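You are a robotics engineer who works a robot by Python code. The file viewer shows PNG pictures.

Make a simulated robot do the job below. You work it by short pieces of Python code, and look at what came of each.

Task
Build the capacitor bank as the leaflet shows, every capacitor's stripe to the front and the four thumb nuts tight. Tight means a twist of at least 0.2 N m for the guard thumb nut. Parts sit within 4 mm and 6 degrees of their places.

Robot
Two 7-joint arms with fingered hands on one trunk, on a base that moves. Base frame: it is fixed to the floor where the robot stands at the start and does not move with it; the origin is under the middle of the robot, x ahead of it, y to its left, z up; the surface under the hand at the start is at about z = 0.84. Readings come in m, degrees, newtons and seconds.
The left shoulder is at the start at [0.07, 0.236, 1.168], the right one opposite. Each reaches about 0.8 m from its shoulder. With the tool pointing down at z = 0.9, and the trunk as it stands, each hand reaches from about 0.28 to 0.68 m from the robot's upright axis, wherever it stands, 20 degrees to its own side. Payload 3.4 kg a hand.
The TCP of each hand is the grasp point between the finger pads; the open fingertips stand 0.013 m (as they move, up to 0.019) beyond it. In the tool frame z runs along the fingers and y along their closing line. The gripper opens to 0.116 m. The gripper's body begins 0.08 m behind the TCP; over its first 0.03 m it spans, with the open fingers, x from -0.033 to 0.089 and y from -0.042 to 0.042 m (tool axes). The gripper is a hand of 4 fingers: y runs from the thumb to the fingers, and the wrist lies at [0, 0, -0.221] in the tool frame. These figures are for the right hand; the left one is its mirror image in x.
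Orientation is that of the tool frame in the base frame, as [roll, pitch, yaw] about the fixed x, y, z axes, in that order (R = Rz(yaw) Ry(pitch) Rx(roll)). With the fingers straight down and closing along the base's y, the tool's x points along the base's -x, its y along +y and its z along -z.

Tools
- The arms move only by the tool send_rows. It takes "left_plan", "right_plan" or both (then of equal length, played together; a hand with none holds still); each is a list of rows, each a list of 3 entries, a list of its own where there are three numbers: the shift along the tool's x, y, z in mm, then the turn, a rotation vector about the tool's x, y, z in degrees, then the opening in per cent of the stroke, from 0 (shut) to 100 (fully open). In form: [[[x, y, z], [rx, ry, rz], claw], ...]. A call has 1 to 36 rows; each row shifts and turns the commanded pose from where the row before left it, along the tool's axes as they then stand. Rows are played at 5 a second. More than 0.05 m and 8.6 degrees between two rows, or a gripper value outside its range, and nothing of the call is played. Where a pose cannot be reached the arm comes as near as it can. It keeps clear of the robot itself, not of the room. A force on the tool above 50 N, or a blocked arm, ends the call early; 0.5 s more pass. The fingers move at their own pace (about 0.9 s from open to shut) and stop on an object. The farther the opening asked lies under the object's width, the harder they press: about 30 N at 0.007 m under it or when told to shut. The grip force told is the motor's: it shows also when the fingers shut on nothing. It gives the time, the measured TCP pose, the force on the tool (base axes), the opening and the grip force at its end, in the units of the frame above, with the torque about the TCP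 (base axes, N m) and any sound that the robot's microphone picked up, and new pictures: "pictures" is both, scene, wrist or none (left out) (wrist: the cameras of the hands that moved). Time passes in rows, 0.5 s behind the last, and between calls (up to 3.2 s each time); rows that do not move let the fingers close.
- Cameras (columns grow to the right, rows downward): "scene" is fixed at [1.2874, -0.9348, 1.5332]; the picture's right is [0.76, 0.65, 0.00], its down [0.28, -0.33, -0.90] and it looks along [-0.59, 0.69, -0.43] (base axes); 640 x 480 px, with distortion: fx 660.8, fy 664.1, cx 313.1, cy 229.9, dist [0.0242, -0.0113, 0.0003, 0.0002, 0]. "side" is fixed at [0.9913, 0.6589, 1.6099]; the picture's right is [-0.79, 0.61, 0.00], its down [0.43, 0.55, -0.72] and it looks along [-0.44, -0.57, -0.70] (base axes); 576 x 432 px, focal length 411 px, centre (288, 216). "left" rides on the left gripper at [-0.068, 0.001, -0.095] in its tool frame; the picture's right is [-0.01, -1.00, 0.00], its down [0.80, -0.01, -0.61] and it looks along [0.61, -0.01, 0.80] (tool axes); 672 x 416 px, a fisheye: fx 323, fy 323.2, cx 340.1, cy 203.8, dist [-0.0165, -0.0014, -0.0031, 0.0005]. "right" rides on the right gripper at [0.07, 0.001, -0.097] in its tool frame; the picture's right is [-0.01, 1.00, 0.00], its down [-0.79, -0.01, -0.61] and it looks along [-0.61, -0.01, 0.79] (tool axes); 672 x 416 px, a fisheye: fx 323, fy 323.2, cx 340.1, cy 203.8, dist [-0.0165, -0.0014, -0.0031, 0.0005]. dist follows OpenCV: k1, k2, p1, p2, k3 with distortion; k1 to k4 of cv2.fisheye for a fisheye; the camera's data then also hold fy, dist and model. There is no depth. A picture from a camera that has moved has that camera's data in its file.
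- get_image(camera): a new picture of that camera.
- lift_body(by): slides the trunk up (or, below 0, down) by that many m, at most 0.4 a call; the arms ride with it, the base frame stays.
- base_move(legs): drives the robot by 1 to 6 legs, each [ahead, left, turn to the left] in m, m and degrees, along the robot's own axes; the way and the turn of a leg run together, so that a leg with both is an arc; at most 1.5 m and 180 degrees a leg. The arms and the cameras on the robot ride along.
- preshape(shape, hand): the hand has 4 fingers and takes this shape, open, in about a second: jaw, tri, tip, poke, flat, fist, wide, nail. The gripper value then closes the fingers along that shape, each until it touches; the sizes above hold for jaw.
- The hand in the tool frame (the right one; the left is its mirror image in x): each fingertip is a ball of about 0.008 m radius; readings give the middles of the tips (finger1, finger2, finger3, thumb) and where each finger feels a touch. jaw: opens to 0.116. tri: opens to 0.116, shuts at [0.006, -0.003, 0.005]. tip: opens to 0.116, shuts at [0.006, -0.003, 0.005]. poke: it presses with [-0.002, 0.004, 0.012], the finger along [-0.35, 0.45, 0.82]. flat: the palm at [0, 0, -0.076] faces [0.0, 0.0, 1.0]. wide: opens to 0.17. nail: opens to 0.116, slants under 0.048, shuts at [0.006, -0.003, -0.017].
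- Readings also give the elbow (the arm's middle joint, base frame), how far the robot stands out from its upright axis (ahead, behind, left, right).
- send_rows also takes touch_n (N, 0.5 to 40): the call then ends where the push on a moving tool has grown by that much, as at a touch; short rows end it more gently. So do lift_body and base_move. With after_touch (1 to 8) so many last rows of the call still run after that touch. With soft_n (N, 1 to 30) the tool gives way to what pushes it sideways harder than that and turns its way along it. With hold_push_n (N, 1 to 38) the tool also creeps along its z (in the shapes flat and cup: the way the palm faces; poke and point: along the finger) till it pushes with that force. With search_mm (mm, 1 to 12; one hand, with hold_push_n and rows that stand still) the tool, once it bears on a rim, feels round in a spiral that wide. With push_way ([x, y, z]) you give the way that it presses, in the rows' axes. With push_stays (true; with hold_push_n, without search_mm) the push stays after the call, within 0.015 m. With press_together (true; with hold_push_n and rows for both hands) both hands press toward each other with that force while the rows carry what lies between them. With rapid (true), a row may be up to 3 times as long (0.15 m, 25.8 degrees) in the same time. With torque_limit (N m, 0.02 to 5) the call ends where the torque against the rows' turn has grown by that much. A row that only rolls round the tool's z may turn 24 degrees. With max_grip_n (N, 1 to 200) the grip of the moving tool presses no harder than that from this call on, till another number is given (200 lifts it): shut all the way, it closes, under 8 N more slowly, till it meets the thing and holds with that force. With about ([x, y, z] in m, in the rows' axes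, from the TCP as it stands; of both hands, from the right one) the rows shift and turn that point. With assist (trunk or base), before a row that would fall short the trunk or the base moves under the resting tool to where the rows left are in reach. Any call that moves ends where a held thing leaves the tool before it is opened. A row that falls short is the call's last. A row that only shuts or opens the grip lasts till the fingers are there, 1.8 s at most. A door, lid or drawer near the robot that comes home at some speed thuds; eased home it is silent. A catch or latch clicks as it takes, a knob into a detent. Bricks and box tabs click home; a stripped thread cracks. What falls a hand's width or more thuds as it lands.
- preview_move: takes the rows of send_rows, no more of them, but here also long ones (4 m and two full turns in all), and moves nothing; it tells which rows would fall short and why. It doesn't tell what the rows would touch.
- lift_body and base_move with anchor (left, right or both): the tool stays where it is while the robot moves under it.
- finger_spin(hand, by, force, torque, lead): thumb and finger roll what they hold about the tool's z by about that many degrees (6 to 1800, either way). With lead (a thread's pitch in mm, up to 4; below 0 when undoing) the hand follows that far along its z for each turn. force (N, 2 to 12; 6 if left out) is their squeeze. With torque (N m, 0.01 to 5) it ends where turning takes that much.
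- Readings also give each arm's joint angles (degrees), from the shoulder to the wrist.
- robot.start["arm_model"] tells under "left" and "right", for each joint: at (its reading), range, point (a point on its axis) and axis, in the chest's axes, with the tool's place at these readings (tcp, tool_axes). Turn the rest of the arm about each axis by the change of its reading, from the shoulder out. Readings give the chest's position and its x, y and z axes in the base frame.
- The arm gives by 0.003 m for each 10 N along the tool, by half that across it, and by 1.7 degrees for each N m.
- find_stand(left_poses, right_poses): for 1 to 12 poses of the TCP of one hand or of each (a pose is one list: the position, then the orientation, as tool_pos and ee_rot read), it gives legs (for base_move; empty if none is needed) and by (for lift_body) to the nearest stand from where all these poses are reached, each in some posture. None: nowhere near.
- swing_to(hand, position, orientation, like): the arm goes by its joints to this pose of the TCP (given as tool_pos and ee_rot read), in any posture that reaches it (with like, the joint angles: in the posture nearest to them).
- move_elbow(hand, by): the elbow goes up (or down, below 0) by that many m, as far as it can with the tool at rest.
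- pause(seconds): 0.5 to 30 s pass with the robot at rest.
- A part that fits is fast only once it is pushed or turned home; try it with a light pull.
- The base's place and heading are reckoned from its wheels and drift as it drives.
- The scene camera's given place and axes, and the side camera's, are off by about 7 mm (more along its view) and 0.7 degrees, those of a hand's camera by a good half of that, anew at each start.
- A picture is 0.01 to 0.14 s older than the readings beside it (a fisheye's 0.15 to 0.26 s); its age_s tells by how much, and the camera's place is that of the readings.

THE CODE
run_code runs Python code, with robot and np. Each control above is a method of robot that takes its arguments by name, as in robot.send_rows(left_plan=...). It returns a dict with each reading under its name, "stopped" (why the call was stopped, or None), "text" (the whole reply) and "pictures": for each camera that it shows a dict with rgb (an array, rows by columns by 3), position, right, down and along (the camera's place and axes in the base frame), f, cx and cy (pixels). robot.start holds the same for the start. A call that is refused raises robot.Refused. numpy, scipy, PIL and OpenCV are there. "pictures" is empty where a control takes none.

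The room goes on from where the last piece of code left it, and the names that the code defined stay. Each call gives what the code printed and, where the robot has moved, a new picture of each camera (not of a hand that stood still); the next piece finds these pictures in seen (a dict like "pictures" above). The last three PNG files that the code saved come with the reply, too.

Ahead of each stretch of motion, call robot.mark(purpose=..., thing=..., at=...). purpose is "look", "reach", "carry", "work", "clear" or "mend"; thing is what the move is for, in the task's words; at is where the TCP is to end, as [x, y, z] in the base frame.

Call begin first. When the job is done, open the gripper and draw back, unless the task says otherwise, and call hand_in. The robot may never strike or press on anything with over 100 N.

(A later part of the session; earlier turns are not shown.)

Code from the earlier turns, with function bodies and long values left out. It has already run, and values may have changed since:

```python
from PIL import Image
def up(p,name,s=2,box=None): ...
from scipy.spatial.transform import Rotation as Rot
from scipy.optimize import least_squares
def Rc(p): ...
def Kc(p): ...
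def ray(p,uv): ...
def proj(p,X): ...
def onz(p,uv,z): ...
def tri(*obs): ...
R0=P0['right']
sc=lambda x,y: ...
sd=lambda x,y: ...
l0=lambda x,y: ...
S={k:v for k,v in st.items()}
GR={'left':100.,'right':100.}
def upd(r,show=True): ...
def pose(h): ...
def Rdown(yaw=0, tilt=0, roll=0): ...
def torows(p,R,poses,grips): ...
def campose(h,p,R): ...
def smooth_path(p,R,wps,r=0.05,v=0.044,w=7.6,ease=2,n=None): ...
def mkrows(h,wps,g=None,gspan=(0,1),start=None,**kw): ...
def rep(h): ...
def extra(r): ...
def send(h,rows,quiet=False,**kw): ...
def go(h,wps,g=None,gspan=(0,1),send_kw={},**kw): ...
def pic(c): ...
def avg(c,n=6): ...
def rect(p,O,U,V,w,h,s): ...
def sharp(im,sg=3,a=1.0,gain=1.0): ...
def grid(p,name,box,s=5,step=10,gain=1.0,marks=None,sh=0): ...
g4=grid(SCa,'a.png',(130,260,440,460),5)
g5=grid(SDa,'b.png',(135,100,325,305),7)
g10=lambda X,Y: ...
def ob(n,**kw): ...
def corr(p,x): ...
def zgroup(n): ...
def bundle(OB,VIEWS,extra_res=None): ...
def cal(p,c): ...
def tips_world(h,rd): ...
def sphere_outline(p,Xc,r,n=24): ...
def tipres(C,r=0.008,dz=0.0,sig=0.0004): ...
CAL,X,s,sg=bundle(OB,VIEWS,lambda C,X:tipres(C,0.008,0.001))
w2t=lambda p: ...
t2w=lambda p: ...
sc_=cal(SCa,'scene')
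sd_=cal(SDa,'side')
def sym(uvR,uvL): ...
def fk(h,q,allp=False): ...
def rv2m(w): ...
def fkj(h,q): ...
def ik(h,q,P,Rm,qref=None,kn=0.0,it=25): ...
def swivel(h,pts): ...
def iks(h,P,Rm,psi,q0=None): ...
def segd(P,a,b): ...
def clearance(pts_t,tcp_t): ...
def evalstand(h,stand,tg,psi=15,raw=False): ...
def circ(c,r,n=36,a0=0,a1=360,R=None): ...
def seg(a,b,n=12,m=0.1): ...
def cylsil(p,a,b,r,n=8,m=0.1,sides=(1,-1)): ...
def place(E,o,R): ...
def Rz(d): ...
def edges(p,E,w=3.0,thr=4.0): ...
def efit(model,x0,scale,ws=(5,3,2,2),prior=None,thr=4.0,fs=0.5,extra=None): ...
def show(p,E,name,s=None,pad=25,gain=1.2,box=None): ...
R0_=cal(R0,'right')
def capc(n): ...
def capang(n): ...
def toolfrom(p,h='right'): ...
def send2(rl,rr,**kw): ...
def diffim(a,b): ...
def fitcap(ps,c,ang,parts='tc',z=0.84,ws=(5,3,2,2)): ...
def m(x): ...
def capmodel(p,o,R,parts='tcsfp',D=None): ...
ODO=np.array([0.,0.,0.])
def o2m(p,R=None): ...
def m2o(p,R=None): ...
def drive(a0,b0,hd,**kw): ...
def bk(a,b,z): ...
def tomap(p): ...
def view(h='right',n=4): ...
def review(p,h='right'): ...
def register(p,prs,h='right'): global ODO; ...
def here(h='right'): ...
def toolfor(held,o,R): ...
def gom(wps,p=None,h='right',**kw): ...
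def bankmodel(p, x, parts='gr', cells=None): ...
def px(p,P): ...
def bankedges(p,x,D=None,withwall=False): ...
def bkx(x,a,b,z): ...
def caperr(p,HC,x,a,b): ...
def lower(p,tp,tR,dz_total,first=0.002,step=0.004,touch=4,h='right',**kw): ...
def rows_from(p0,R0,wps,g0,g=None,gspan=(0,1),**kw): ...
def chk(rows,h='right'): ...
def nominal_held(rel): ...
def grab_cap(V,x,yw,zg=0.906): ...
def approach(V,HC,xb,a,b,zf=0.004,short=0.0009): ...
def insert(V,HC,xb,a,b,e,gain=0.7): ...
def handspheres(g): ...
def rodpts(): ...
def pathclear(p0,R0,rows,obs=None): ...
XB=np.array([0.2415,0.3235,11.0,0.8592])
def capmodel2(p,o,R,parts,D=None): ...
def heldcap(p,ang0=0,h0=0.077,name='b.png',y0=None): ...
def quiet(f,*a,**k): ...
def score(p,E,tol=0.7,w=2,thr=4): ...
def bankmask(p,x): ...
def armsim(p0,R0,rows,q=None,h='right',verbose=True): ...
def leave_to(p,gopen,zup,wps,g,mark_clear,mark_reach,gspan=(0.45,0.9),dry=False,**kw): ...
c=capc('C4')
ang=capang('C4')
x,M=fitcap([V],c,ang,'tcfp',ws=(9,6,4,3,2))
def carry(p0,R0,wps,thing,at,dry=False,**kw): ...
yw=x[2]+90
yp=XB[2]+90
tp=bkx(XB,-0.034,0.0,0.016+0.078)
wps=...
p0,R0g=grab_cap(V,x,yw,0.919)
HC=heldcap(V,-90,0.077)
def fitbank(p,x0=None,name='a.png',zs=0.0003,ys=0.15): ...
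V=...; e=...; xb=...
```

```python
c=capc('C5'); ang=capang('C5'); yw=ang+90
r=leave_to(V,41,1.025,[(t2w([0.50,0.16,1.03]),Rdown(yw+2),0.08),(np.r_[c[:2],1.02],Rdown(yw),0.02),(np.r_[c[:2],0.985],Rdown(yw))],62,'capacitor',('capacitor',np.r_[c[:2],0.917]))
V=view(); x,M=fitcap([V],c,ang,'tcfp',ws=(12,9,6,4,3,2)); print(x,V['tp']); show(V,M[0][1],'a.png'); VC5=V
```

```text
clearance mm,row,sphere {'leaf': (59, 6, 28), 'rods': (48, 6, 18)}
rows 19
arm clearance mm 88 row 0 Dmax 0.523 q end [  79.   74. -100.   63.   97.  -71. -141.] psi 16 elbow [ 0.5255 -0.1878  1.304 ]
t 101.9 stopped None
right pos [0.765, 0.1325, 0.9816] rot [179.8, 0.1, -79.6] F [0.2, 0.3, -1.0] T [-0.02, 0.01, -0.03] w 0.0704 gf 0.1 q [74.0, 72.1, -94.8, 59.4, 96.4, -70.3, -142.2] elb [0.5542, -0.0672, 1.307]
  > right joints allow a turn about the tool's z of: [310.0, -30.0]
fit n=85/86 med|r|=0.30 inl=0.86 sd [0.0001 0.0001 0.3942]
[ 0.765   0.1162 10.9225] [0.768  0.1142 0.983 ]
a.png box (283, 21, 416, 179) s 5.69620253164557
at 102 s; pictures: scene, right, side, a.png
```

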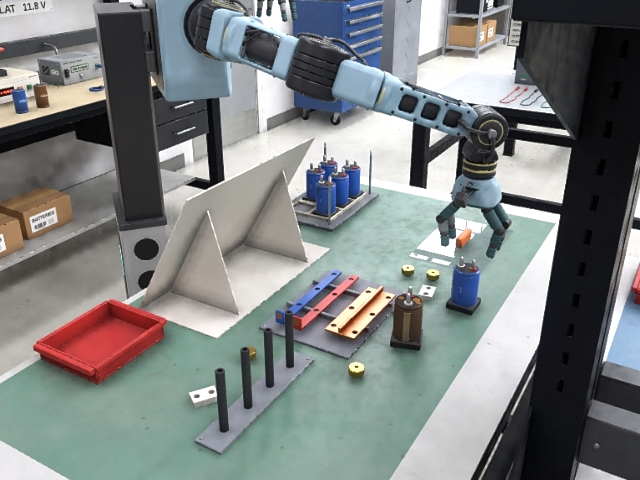

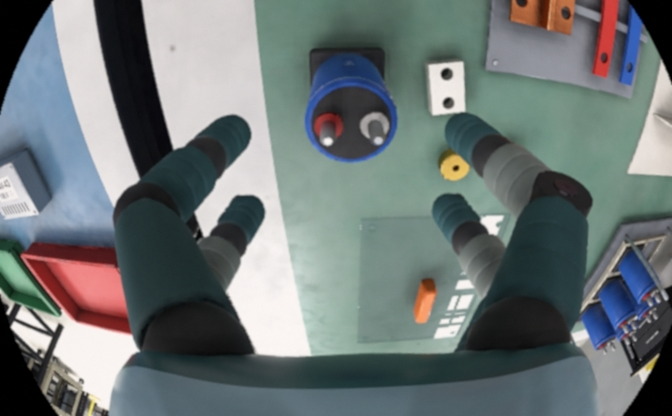

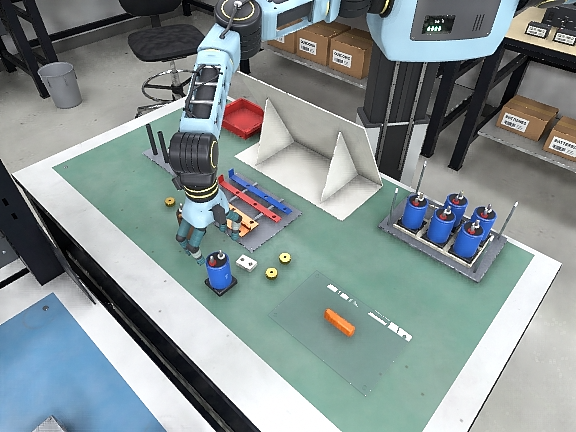

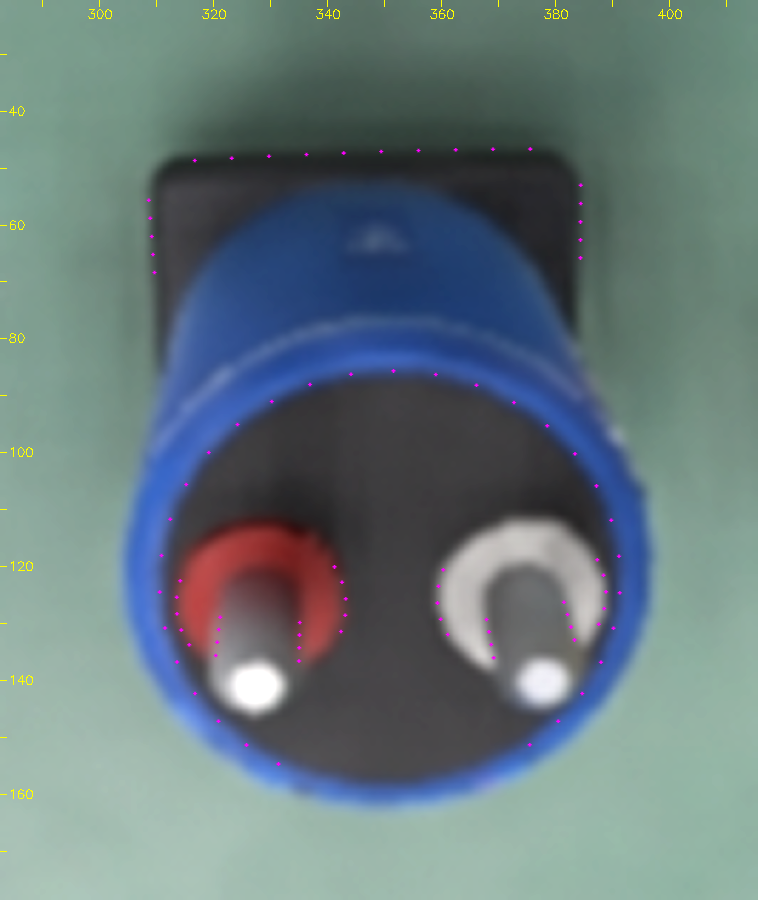

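```python
yw=x[2]+90; yp=XB[2]+90
d=x[:2]-V['tp'][:2]; xg=x.copy(); xg[:2]-=d/np.linalg.norm(d)*min(0.001,0.3*np.linalg.norm(d))
p0=np.r_[xg[:2],0.919]; tp=bkx(XB,-0.034,-0.07,0.016+0.078)
wps=[(p0+[0,0,0.11],Rdown(yw),0.07),(t2w([0.46,0.21,1.072]),Rdown(yp),0.08),(tp+[0.002,0.001,0.118],Rdown(yp),0.028),(tp+[0.002,0.001,0],Rdown(yp))]
carry(p0,Rdown(yw),wps,'',tp,dry=True)
p0,R0g=grab_cap(V,xg,yw,0.919)
r=carry(p0,R0g,wps,'capacitor',tp-[0,0,0.023],ease=3)
V=view(); xb,mk=fitbank(V,XB); HC=heldcap(V,-90,0.077); caperr(V,HC,xb,-0.034,-0.07); print(V['tp'],tp)
```

```text
rows 20
clearance mm,row,sphere {'leaf': (79, 13, 28), 'rods': (17, 19, 20)}
arm clearance mm 66 row 19 Dmax 0.538 q end [  73.   26. -106.  120.   64.  -78.  -32.] psi -4 elbow [0.5021 0.0208 1.2511]
t 105.2 stopped None
right pos [0.7618, 0.1341, 0.9146] rot [-179.8, 0.4, -78.0] F [0.8, -0.3, -0.4] T [-0.02, 0.0, 0.03] w 0.0335 gf 21.1 q [66.9, 66.9, -95.9, 53.1, 99.8, -62.4, -145.8] elb [0.5508, -0.0472, 1.2698]
  > right joints allow a turn about the tool's z of: [320.0, -20.0]
[[0.0186, 0.0242, 0.0039], [-0.0195, 0.0237, 0.0039], [-0.0189, -0.0229, 0.0042], [0.0193, -0.0225, 0.0037]]
rows 21
clearance mm,row,sphere {'leaf': (79, 14, 28), 'rods': (16, 20, 20)}
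arm clearance mm 63 row 20 Dmax 0.535 q end [  74.   27. -105.  121.   66.  -79.  -32.] psi -4 elbow [0.5042 0.0211 1.2447]
t 110.9 stopped None
right pos [0.216, 0.2547, 0.9475] rot [-179.9, 0.0, -77.9] F [-0.3, 0.1, -2.4] T [-0.01, 0.04, -0.03] w 0.033 gf 29.4 q [72.4, 27.1, -105.7, 120.1, 63.8, -78.3, -32.2] elb [0.4819, 0.126, 1.2435]
  > right joints allow a turn about the tool's z of: [240.0, -150.0]
bank [ 0.2398  0.3223 11.0842  0.8591] inliers 21 of 37
a.png box (174, 19, 429, 278) s 3.474903474903475
fit n=87/84 med|r|=0.24 inl=0.74 sd [0.0001 0.     0.0002 0.1008 0.087  0.9968]
fit n=97/104 med|r|=0.25 inl=0.80 sd [0.0001 0.     0.0002 0.1018 0.0882 0.4091]
held cap [ -0.0005   0.0003   0.0742  -0.4234   0.8775 -89.6574]
b.png box (263, 38, 437, 262) s 4.017857142857143
foot - pocket (mm, over wall top) [ 2.   0.9 14.7] deg [-0.81 -0.42 -0.05]
[0.2214 0.2489 0.948 ] [0.2215 0.2483 0.9532]
at 111 s; pictures: scene, right, side, a.png, b.png
```

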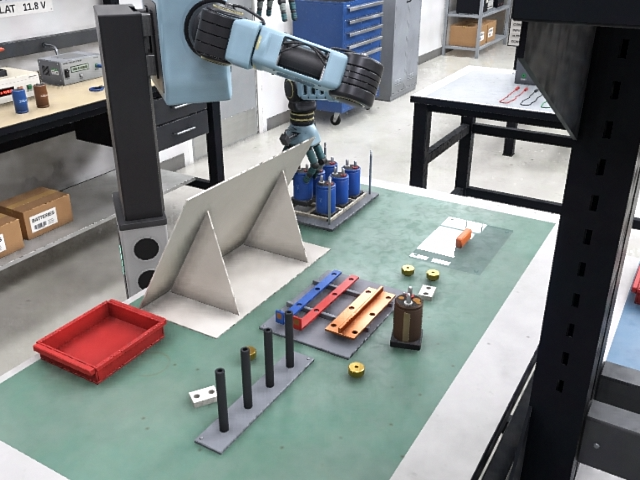

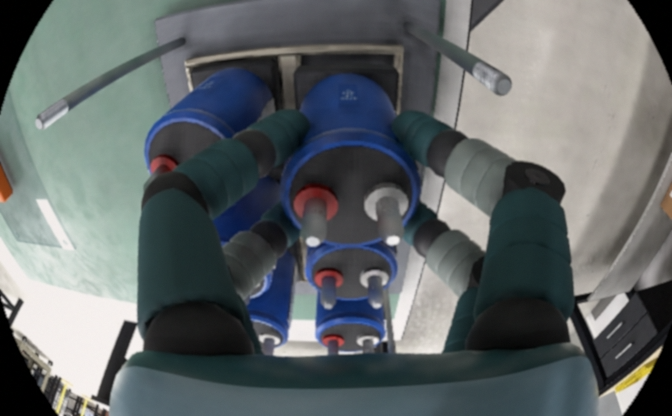

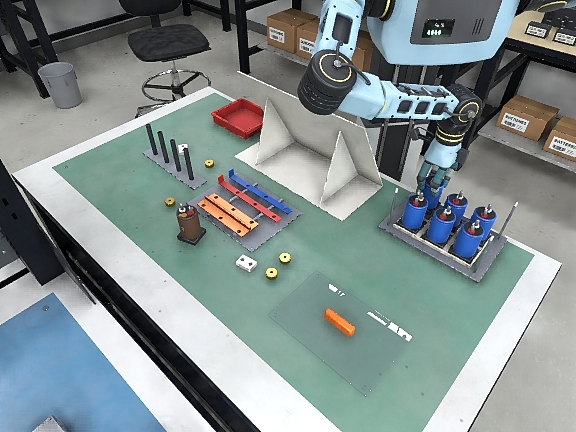

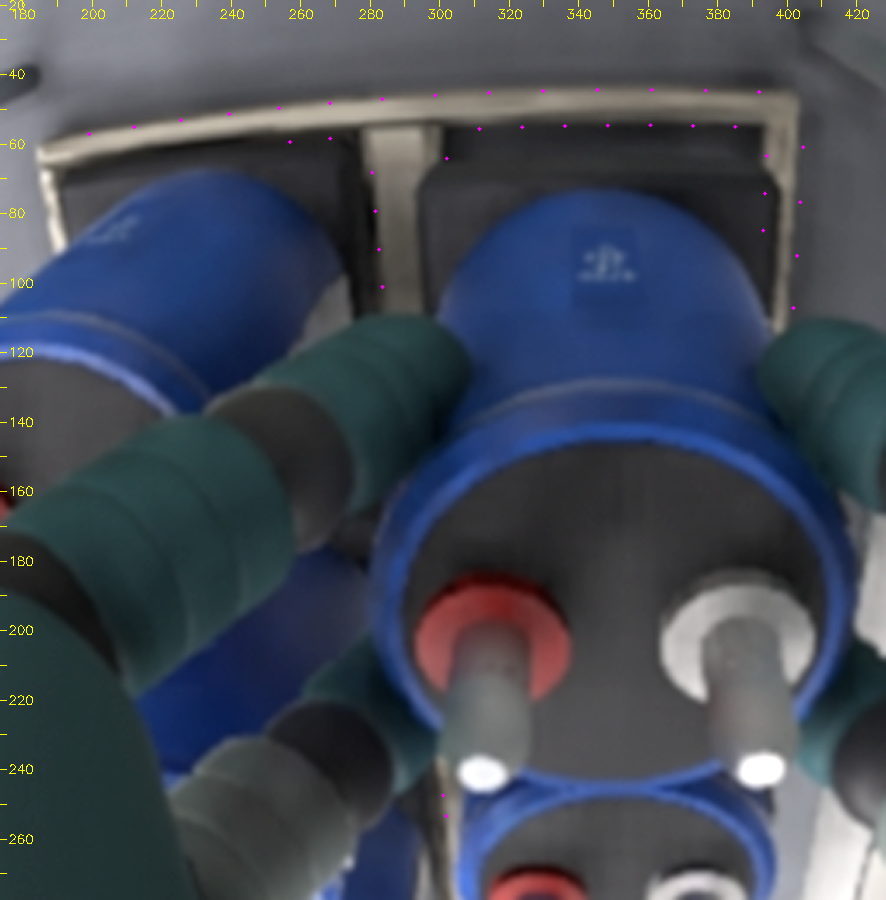

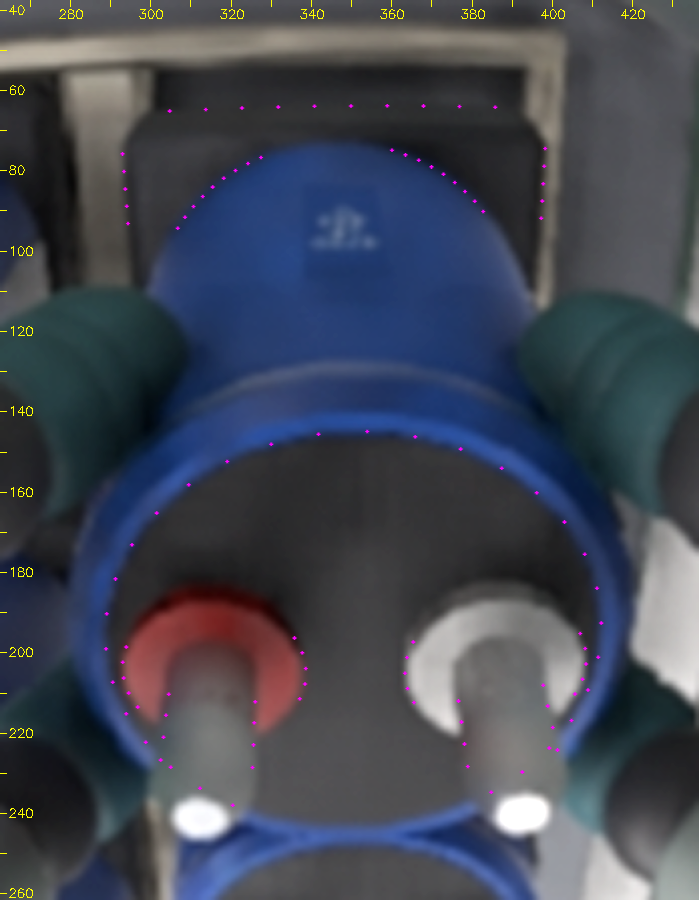

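```python
VL6=V
def rodE(p,x,which,z0=0.0,z1=0.10,r=0.003,n=12):
    return np.vstack([cylsil(p,bkx(x,a,b,z0),bkx(x,a,b,z1),r,n,0.02) for a,b in which])
RODS=dict(FR=(-0.071,-0.115),BR=(0.071,-0.115),FL=(-0.071,0.115),BL=(0.071,0.115))
w2=[RODS['FR'],RODS['BR']]
x0=np.r_[XB[:2]+[0,-0.001],XB[2:]]; mk=bankmask(V,x0)
y=efit(lambda y:[(V,np.vstack([bankedges(V,y)[mk],rodE(V,y,w2,0.02,0.10,y[4])]))],np.r_[x0,0.003],[1e-3,1e-3,1,1e-3,1e-3],(4,3,2,2),prior=[.01,.01,.3,.001,.001]); print(y)
show(V,np.vstack([bankedges(V,y)[mk],rodE(V,y,w2,0.0,0.115,y[4])]),'a.png',box=(20,0,540,140),s=3)
caperr(V,HC,y,-0.034,-0.07)
g=grid(V,'b.png',(440,30,530,110),10,marks=proj(V,[bkx(y,*RODS['FR'],z) for z in(0.10,0.105,0.11,0.115,0.12)]))
g=grid(V,'c.png',(20,70,110,140),10,marks=proj(V,[bkx(y,*RODS['BR'],z) for z in(0.10,0.105,0.11,0.115,0.12)]))
```

```text
fit n=81/82 med|r|=0.22 inl=0.74 sd [0.0001 0.0001 0.0593 0.0004 0.    ]
[ 0.2412  0.3219 10.9761  0.8594  0.0029]
a.png box (20, 0, 540, 140) s 3
foot - pocket (mm, over wall top) [ 0.9  1.5 14.4] deg [-0.81 -0.42  0.06]
at 111 s; pictures: a.png, b.png, c.png
```

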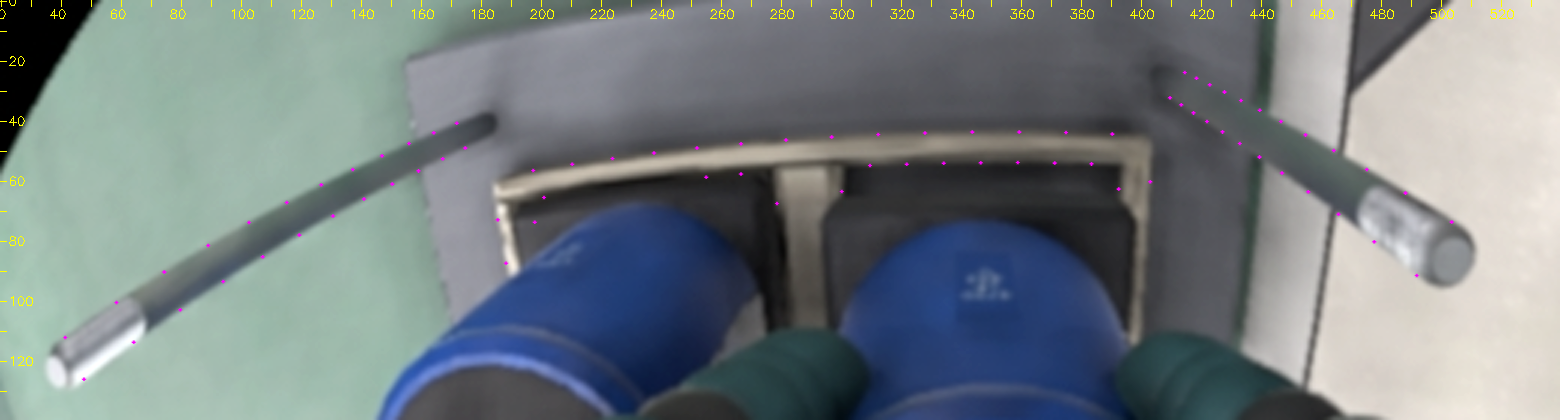

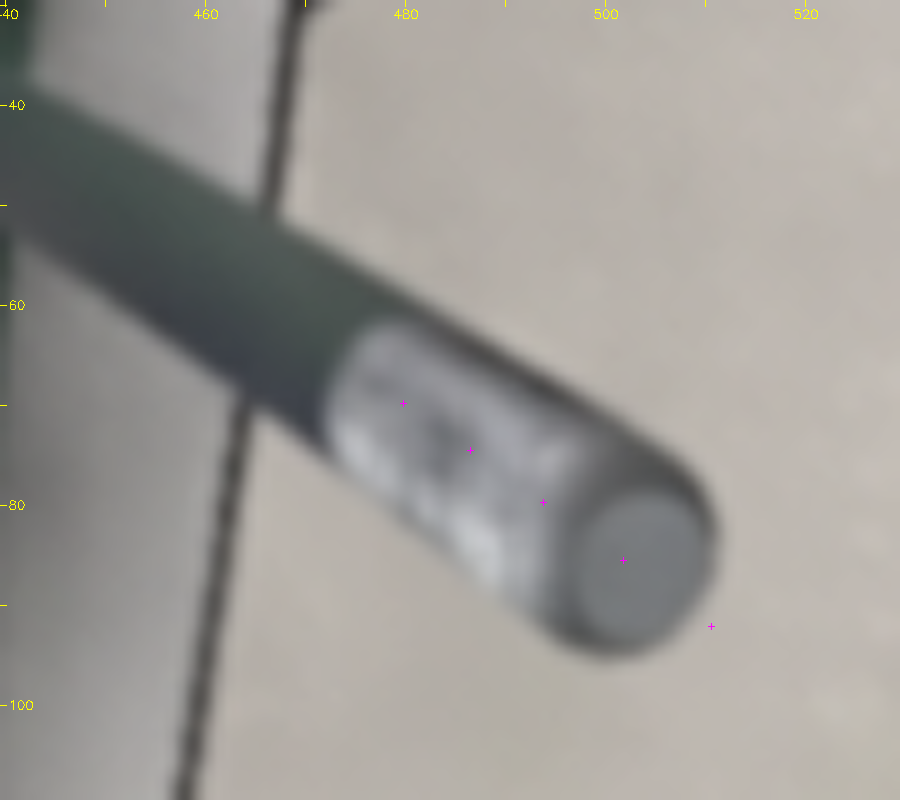

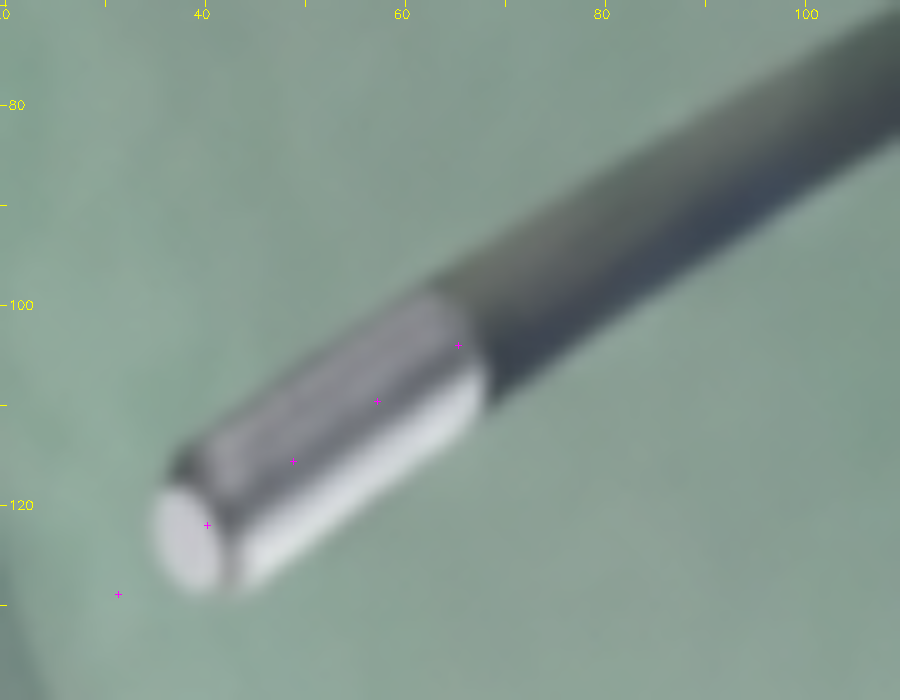

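```python
xb=y[:4]; e,er=caperr(V,HC,xb,-0.034,-0.07)
tp,tR=toolfor(HC,bkx(xb,-0.034,-0.07,0.0),Rz(xb[2])); tp=V['tp']+(tp-V['tp'])*0.7
r=lower(V,tp,tR,e[2]/1000+0.008+0.003,first=0.005,step=0.004,touch=6)
V=view(); x0=np.r_[xb[:2],XB[2:]]; mk=bankmask(V,x0)
y=efit(lambda y:[(V,np.vstack([bankedges(V,y)[mk],rodE(V,y,w2,0.02,0.10,0.0029)]))],x0,[1e-3,1e-3,1,1e-3],(6,4,3,2,2),prior=[.01,.01,.3,.001]); print(y); caperr(V,HC,y,-0.034,-0.07)
for n,(p,names) in dict(a=(R0_,['K1','K2','K4','K5','B1','B2','B3','R1','R2','R3']),).items():
    pass
Image.fromarray(sharp(rect(cal(R0,'right'),t2w([0.68,-0.05,0.8593]),t2w([0,-1,0]),t2w([-1,0,0]),0.26,0.21,5500),6,0.7)).save('a.png')
g=grid(VC5,'b.png',(480,0,660,110),7,sh=0.6)
```

```text
foot - pocket (mm, over wall top) [ 0.9  1.5 14.4] deg [-0.81 -0.42  0.06]
t 113.2 stopped stopped in row 7 (right hand): the force on the tool changed by as much as was asked; the commanded pose now lies on the row's line, as far along as the tool got
right pos [0.2173, 0.253, 0.9259] rot [179.6, 0.8, -78.1] F [-1.1, 0.2, -0.5] T [-0.03, 0.06, 0.03] w 0.0331 gf 29.8 q [70.1, 27.6, -107.5, 118.6, 60.3, -75.5, -32.8] elb [0.4836, 0.1226, 1.2361]
  > right joints allow a turn about the tool's z of: [270.0, -150.0]
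  > stopped in row 7 (right hand): the force on the tool changed by as much as was asked; the commanded pose now lies on the row's line, as far along as the tool got
sank mm 21.6
fit n=77/95 med|r|=0.16 inl=0.83 sd [0.0001 0.0001 0.0644 0.0004]
[ 0.2408  0.3228 11.0928  0.8537]
foot - pocket (mm, over wall top) [ 0.6  0.4 -0.2] deg [-0.08 -0.    0.08]
at 113 s; pictures: scene, right, side, a.png, b.png
```

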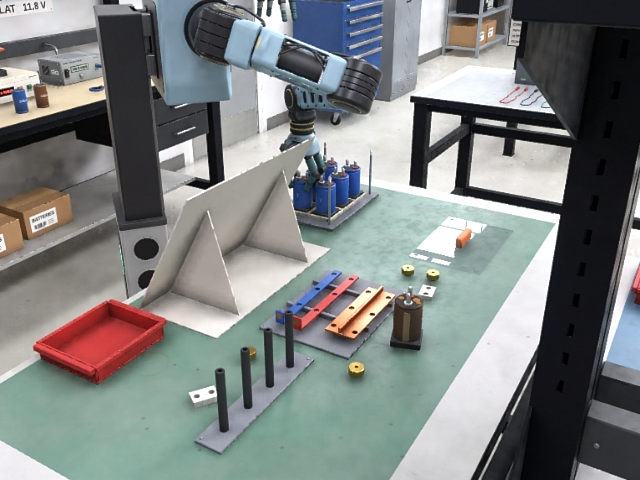

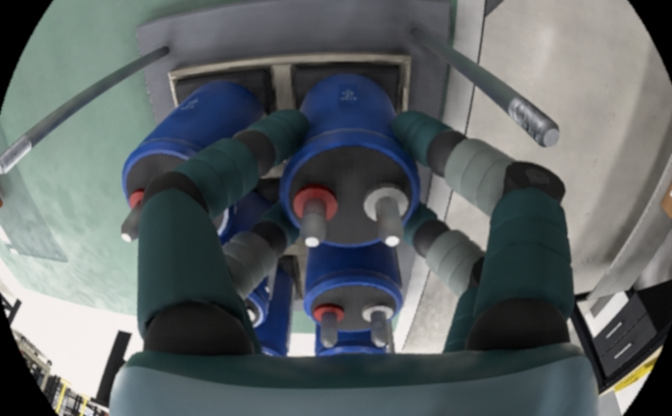

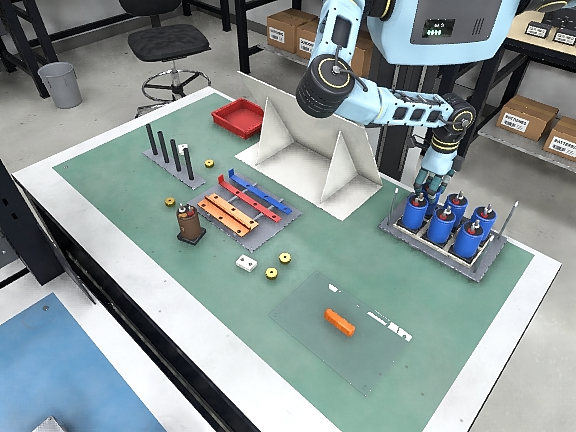

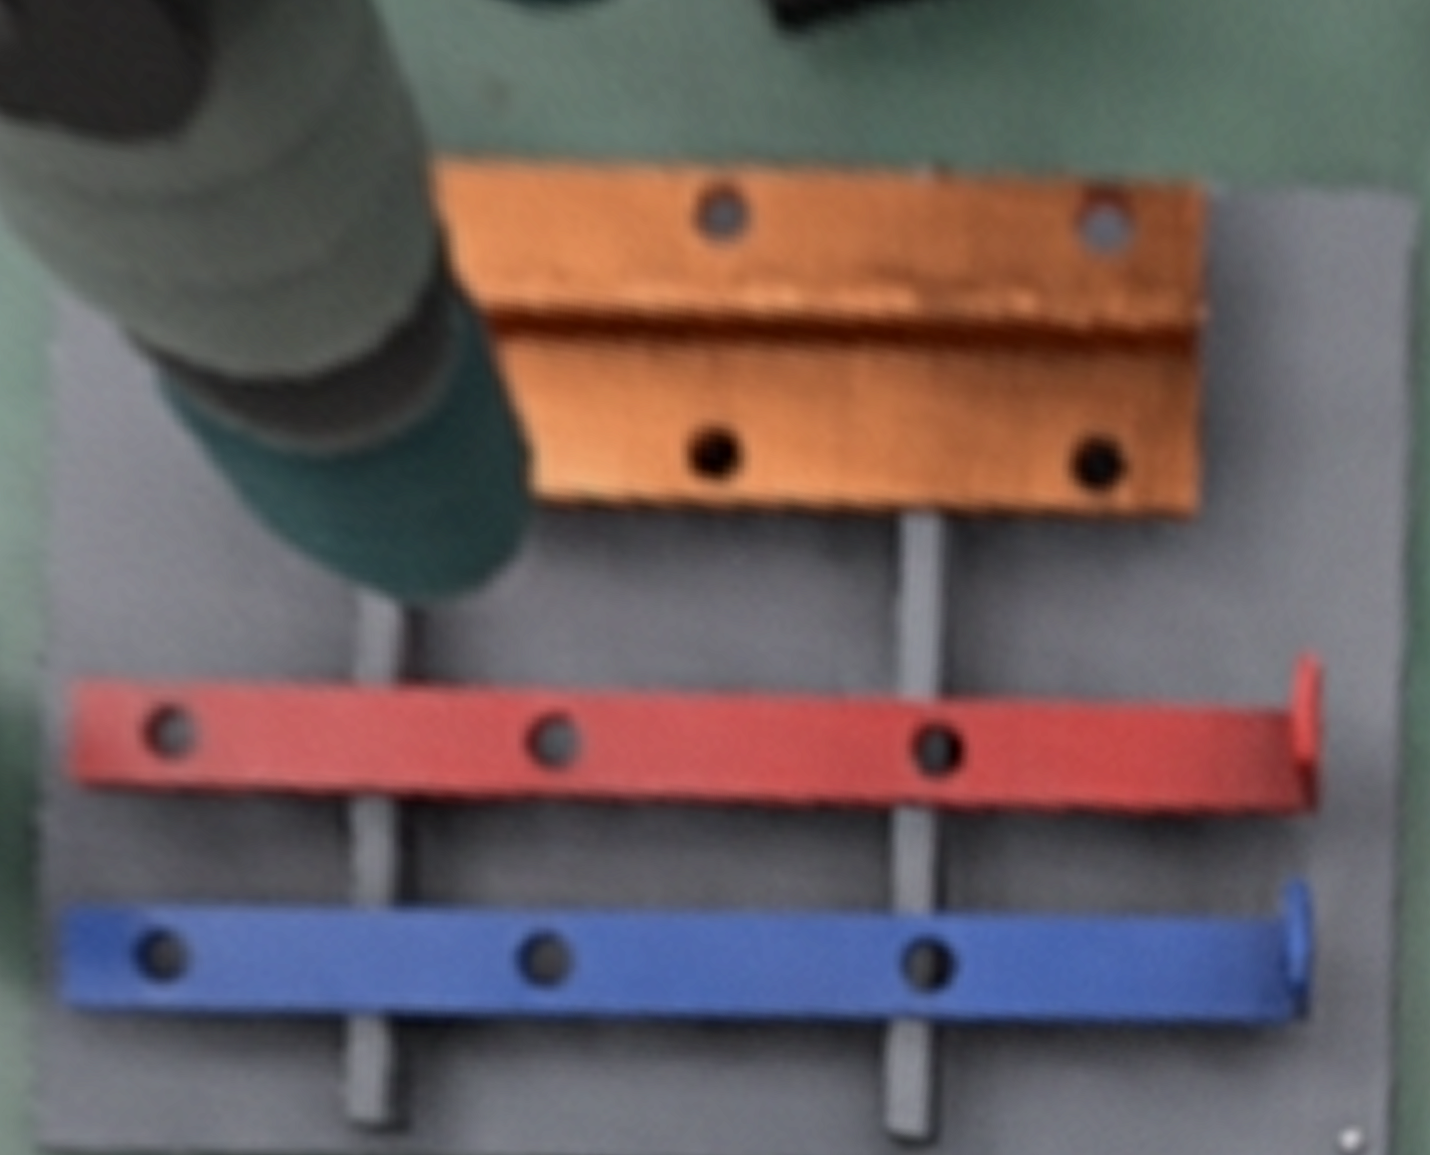

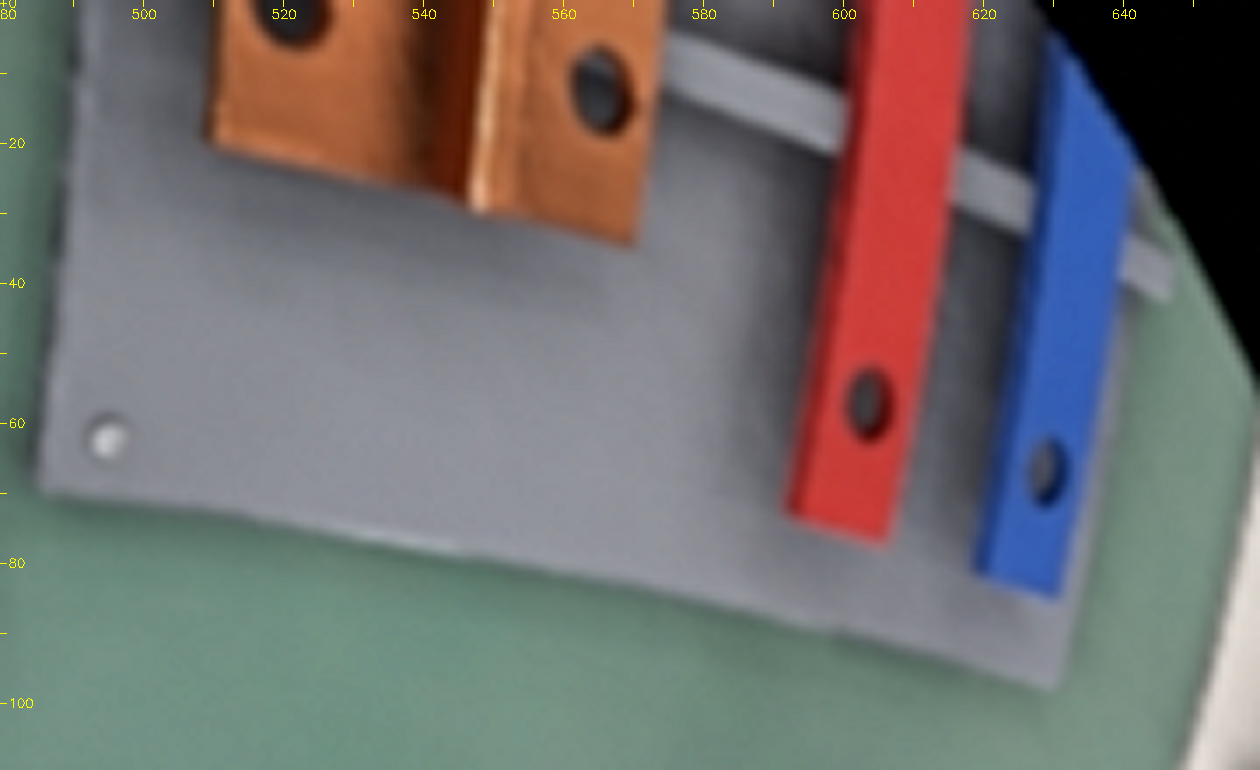

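```python
VS6=V
print('rib right end',w2t(tri((sc_,g4(1049,344)),(sd_,g5(493,672)))[0]),tri((sc_,g4(1049,344)),(sd_,g5(493,672)))[1])
print('rib left end',w2t(tri((sc_,g4(1259,132)),(sd_,g5(806,895)))[0]))
print('red tab top',w2t(tri((sc_,g4(858,291)),(sd_,g5(582,537)))[0]), 'blue', w2t(tri((sc_,g4(729,251)),(sd_,g5(689,479)))[0]))
def poly(pts,z,n=10,m=0.08,close=True):
    P=[np.r_[p,z] for p in pts]; return np.vstack([seg(P[i],P[(i+1)%len(P)],n,m) for i in range(len(P)-(0 if close else 1))])
def boxE(v,a0,a1,b0,b1,zt,zb,n=(14,6)):
    """silhouette edges of a flat box seen from v (own frame)"""
    E=[]
    for a,s_ in((a0,-1),(a1,1)): z=zb if (v[0]-a)*s_>0 else zt; E.append(seg([a,b0,z],[a,b1,z],n[0],0.04))
    for b,s_ in((b0,-1),(b1,1)): z=zb if (v[1]-b)*s_>0 else zt; E.append(seg([a0,b,z],[a1,b,z],n[1],0.12))
    return np.vstack(E)
CU=dict(hw=0.031,hl=0.088,t=0.003,rh=0.005,rib=0.012,rt=0.0025)
def cuE(p,o,R,D=None,parts='ho'):
    D=D or CU; v=R.inv().apply(p['position']-o); E=[]
    if 'o' in parts: E.append(boxE(v,-D['hw'],D['hw'],-D['hl'],D['hl'],0,-D['t']))
    if 'h' in parts:
        for a in(-0.022,0.022):
            for b in(-0.07,0,0.07): E.append(circ([a,b,0],D['rh'],12))
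    if 'r' in parts:
        for a in(-D['rt'],D['rt']): E.append(seg([a,-D['hl'],D['rib']],[a,D['hl'],D['rib']],16,0.04))
    return place(np.vstack(E),o,R)
R0_=cal(R0,'right'); ck=np.mean([X['K%d'%i] for i in range(1,7)],0)
y=efit(lambda y:[(p,cuE(p,np.r_[y[:2],0.8593],Rz(y[2]),dict(CU,hw=y[3],hl=y[4],t=y[5],rh=y[6]))) for p in(R0_,sc_,sd_)],[ck[0],ck[1],9.6,0.031,0.088,0.003,0.005],[1e-3,1e-3,1,1e-3,1e-3,1e-3,1e-3],(3,2,1.5)); print(y); XCU=y[:3]
show(sc_,cuE(sc_,np.r_[y[:2],0.8593],Rz(y[2]),parts='hor'),'a.png',pad=10); show(sd_,cuE(sd_,np.r_[y[:2],0.8593],Rz(y[2]),parts='hor'),'b.png',pad=10)
for n,t in dict(cu=np.r_[XCU[:2],0.873],red=np.r_[X['R2'][:2]+[0.005,-0.03],0.863],blue=np.r_[X['B2'][:2]+[0.005,-0.03],0.863]).items():
    rows=rows_from(V['tp'],V['tR'],[(np.r_[V['tp'][:2],1.025],V['tR'],0.02),(t2w([0.50,0.17,1.03]),Rdown(101),0.08),(np.r_[t[:2],1.0],Rdown(100),0.05),(t,Rdown(100))],30)
    print(n); pathclear(V['tp'],V['tR'],rows); armsim(V['tp'],V['tR'],rows); print(robot.preview_move(right_plan=rows)['text'].split('\n')[0])
```

```text
rib right end [ 0.6176 -0.2668  0.8683] [array([-0., -0.]), array([-0. ,  0.1])]
rib left end [ 0.6215 -0.0925  0.8682]
red tab top [ 0.5509 -0.2884  0.8823] blue [ 0.4948 -0.2861  0.8804]
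fit n=309/336 med|r|=0.12 inl=0.95 sd [0.0001 0.0001 0.1102 0.0002 0.0003 0.0003 0.0001]
[ 0.6429 -0.0556  9.6247  0.0298  0.0875  0.0007  0.0046]
a.png box (315, 276, 404, 348) s 8
b.png box (187, 183, 266, 245) s 8
cu
clearance mm,row,sphere {'leaf': (36, 5, 28), 'rods': (13, 0, 21)}
arm clearance mm 56 row 0 Dmax 0.431 q end [  77.  101. -125.   96.   88.  -43. -135.] psi 36 elbow [ 0.45   -0.3013  1.3172]
every row is in reach
red
clearance mm,row,sphere {'leaf': (36, 5, 28), 'rods': (13, 0, 21)}
arm clearance mm 56 row 0 Dmax 0.378 q end [  78.  109. -131.  110.   71.  -40. -121.] psi 37 elbow [ 0.4192 -0.3254  1.322 ]
every row is in reach
blue
clearance mm,row,sphere {'leaf': (36, 5, 28), 'rods': (13, 0, 21)}
arm clearance mm 49 row 19 Dmax 0.350 q end [  79.  113. -135.  117.   62.  -40. -114.] psi 38 elbow [ 0.4009 -0.3367  1.3242]
every row is in reach
at 113 s; pictures: scene, side, a.png, b.png
```

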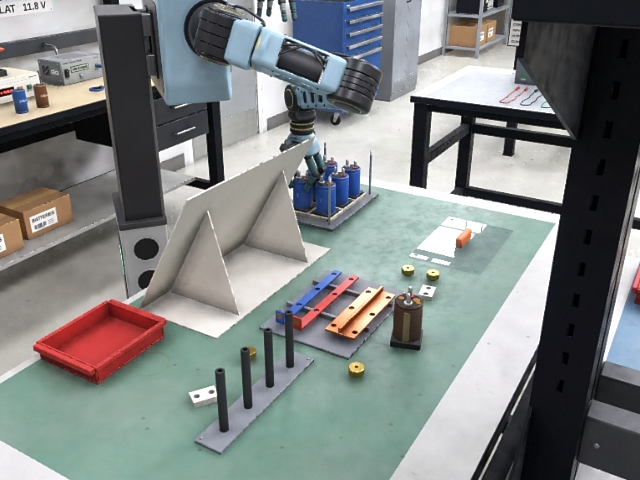

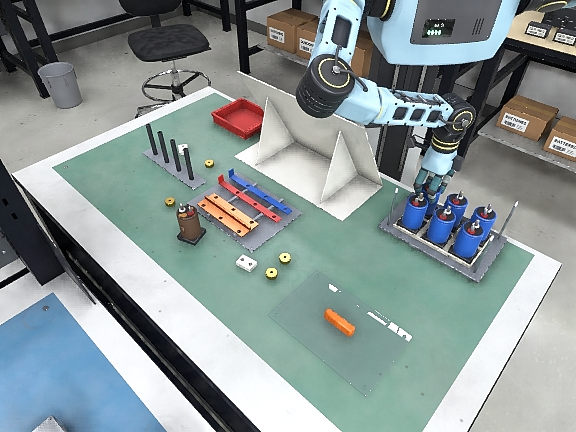

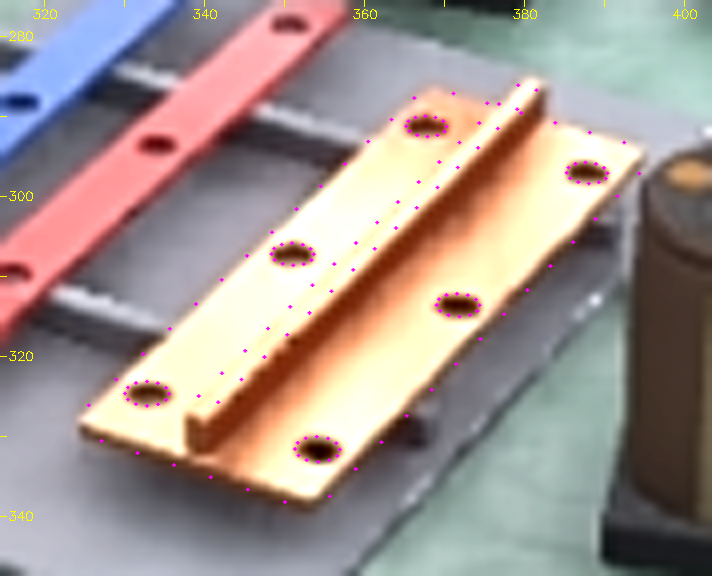

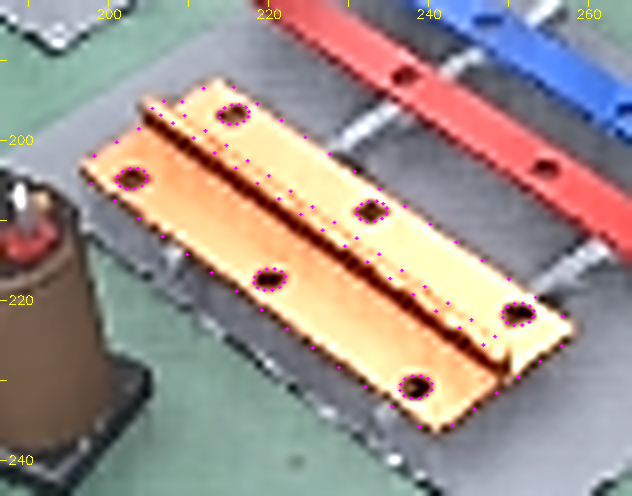

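```python
CU=dict(hw=0.030,hl=0.0875,t=0.002,rh=0.0047,rib=0.010,rt=0.002)
ZB=0.8593
gc=np.r_[XCU[:2],0]+Rz(XCU[2]).apply([0,-0.008,0]); yw=XCU[2]+90
r=leave_to(V,39,1.02,[(t2w([0.43,0.22,1.025]),Rdown(101),0.06),(t2w([0.58,0.06,1.01]),Rdown(100),0.08),(gc+[0,0,0.96],Rdown(yw),0.03),(gc+[0,0,0.905],Rdown(yw))],20,'capacitor',('copper link',gc+[0,0,0.873]),gspan=(0.3,0.7))
V=view(); print(S['right_fingertips'],V['tp'])
show(V,cuE(V,np.r_[XCU[:2],ZB],Rz(XCU[2]),parts='hor'),'a.png')
```

```text
clearance mm,row,sphere {'leaf': (62, 5, 28), 'rods': (14, 0, 21)}
rows 20
arm clearance mm 56 row 0 Dmax 0.416 q end [  75.  107. -117.  100.   87.  -49. -137.] psi 31 elbow [ 0.4308 -0.3173  1.3284]
t 119.5 stopped None
right pos [0.6472, -0.0465, 0.9011] rot [180.0, 0.0, -78.8] F [-0.3, 0.3, 0.0] T [0.0, 0.04, 0.0] w 0.0227 gf 0.0 q [72.2, 105.8, -115.5, 99.2, 88.0, -47.0, -136.2] elb [0.4951, -0.2138, 1.3305]
  > right joints allow a turn about the tool's z of: [300.0, -30.0]
[[0.0184, 0.0188, 0.0051], [-0.0189, 0.019, 0.0045], [-0.0187, -0.0201, 0.004], [0.0193, -0.0199, 0.0054]] [ 0.646  -0.0626  0.9039]
a.png box (254, 0, 447, 293) s 3.0716723549488054
at 119 s; pictures: scene, right, side, a.png
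```

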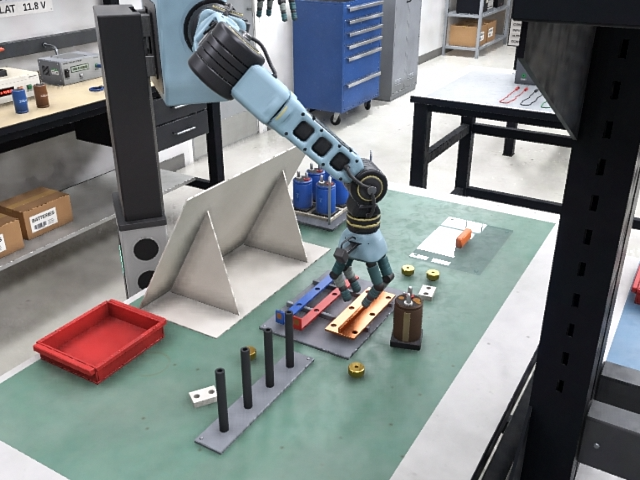

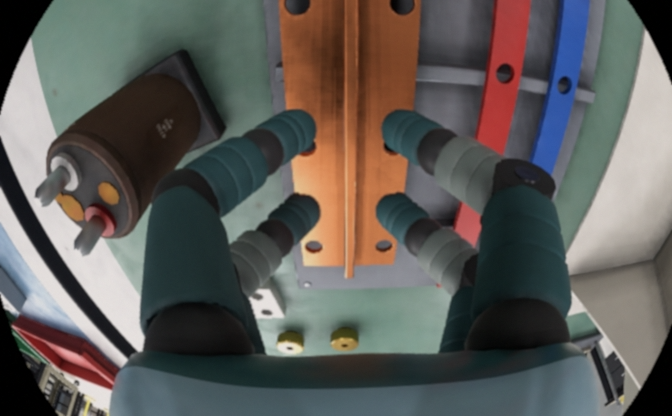

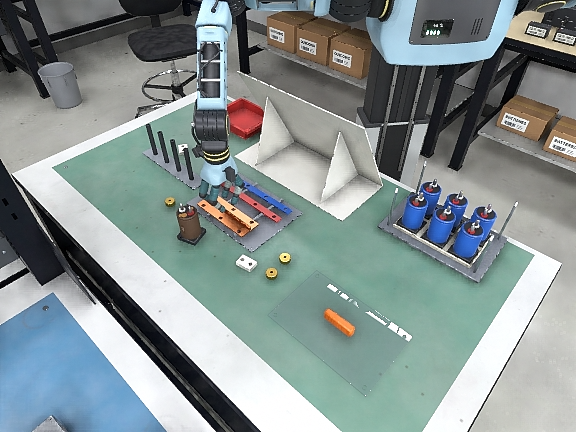

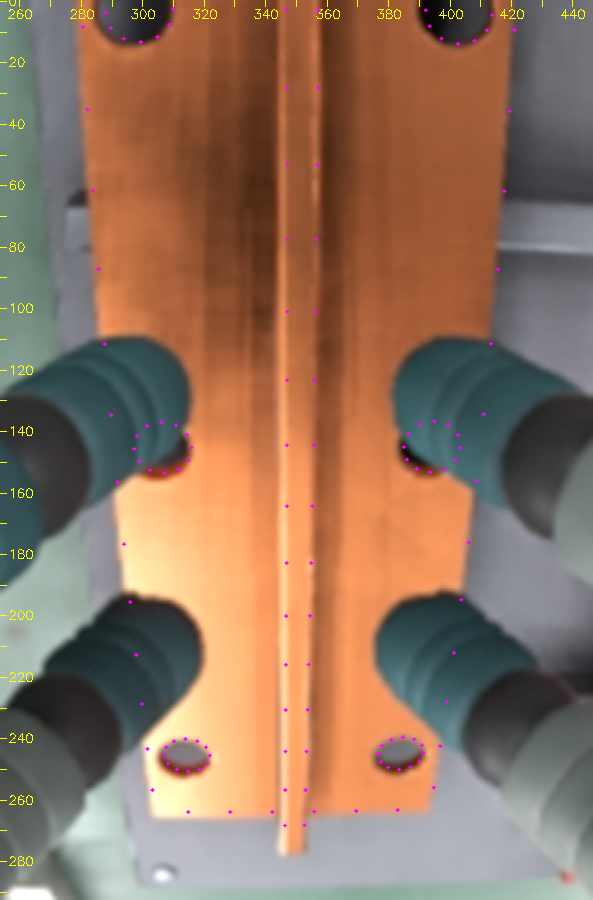

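```python
def unocc(p,P,g=None,mg=0.003):
    g=GR['right'] if g is None else g; yt=0.008+0.058*g/100; yk=0.040+0.3*yt; L=[]
    for sx in(-1,1):
        for sy in(-1,1):
            for f in np.linspace(0,1,9): L.append((sx*0.019,sy*(yt+(yk-yt)*f),0.005-0.040*f,0.008+0.004*f))
            for f in np.linspace(0,1,7): L.append((sx*0.019,sy*(yk+(0.03-yk)*f),-0.035-0.045*f,0.012))
    L=np.array(L); C=p['tp']+p['tR'].apply(L[:,:3])-p['position']; d=P[:,:3]-p['position']; D=np.linalg.norm(d,axis=1); d=d/D[:,None]
    t=d@C.T; dist=np.sqrt(np.maximum((C**2).sum(1)[None]-t**2,0))
    uv=proj(p,P[:,:3])
    return ~((dist<L[:,3]+mg)&(t<D[:,None]+0.004)).any(1)&(uv[:,1]<345)&(uv[:,1]>1)
mk=unocc(V,cuE(V,np.r_[XCU[:2],ZB],Rz(XCU[2]),parts='hor'))
y=efit(lambda y:[(V,cuE(V,np.r_[y[:2],y[3]],Rz(y[2]),dict(CU,rib=y[4],rt=y[5],rh=y[6],hw=y[7]),parts='hor')[mk])],np.r_[XCU,ZB,0.011,0.0022,0.0047,0.03],[1e-3,1e-3,1,1e-3,1e-3,1e-3,1e-3,1e-3],(4,3,2),prior=[.01,.01,2,.002,.002,.001,.001,.001]); print(y)
s=least_squares(lambda z:proj(V,np.r_[y[:2],y[3]]+Rz(y[2]).apply([0,0.0875,z[0]]))[0]-[348.3,277.3],[0.01]); print('rib height',s.x,s.fun)
xc=y[:3]; zc=y[3]; VCU=V
gc=np.r_[xc[:2],0]+Rz(xc[2]).apply([0,-0.012,0]); yw=xc[2]+90
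robot.mark(purpose='reach',thing='copper link',at=[float(v) for v in m2o(gc+[0,0,zc+0.013])])
tp=V['tp']+(gc-V['tp'])*0.8
z0=V['tp'][2]; poses=[(np.r_[tp[:2],z0-0.012],Rdown(yw)),(np.r_[tp[:2],zc+0.021],Rdown(yw))]+[(np.r_[tp[:2],zc+0.021-0.003*k],Rdown(yw)) for k in range(1,5)]
r=send('right',torows(V['tp'],V['tR'],poses,[20]*len(poses)),touch_n=2.5)
print(here()[0],S['right_fingertips'],r.get('right_touch'))
```

```text
fit n=82/78 med|r|=0.16 inl=0.91 sd [0.0001 0.0002 0.0527 0.0002 0.002  0.0001 0.0001 0.0001]
[ 0.6435 -0.0558  9.6893  0.8605  0.0119  0.0026  0.0053  0.03  ]
rib height [0.0107] [ 0.3362 -0.008 ]
t 121.8 stopped stopped in row 6 (right hand): the force on the tool changed by as much as was asked; the commanded pose now lies on the row's line, as far along as the tool got
right pos [0.6465, -0.0526, 0.8749] rot [-179.9, -0.1, -78.8] F [0.3, 0.2, 2.5] T [0.0, -0.04, 0.03] w 0.0227 gf 0.1 q [70.4, 101.6, -119.4, 95.4, 89.7, -41.1, -136.4] elb [0.5039, -0.2004, 1.3276]
  > right joints allow a turn about the tool's z of: [300.0, -30.0]
  > stopped in row 6 (right hand): the force on the tool changed by as much as was asked; the commanded pose now lies on the row's line, as far along as the tool got
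[ 0.646  -0.0656  0.8749] [[0.0184, 0.0188, 0.0051], [-0.0189, 0.019, 0.0045], [-0.0187, -0.0201, 0.004], [0.0192, -0.0186, 0.0052]] [None, None, None, [0.0175, -0.0208, 0.015]]
at 122 s; pictures: scene, right, side
```

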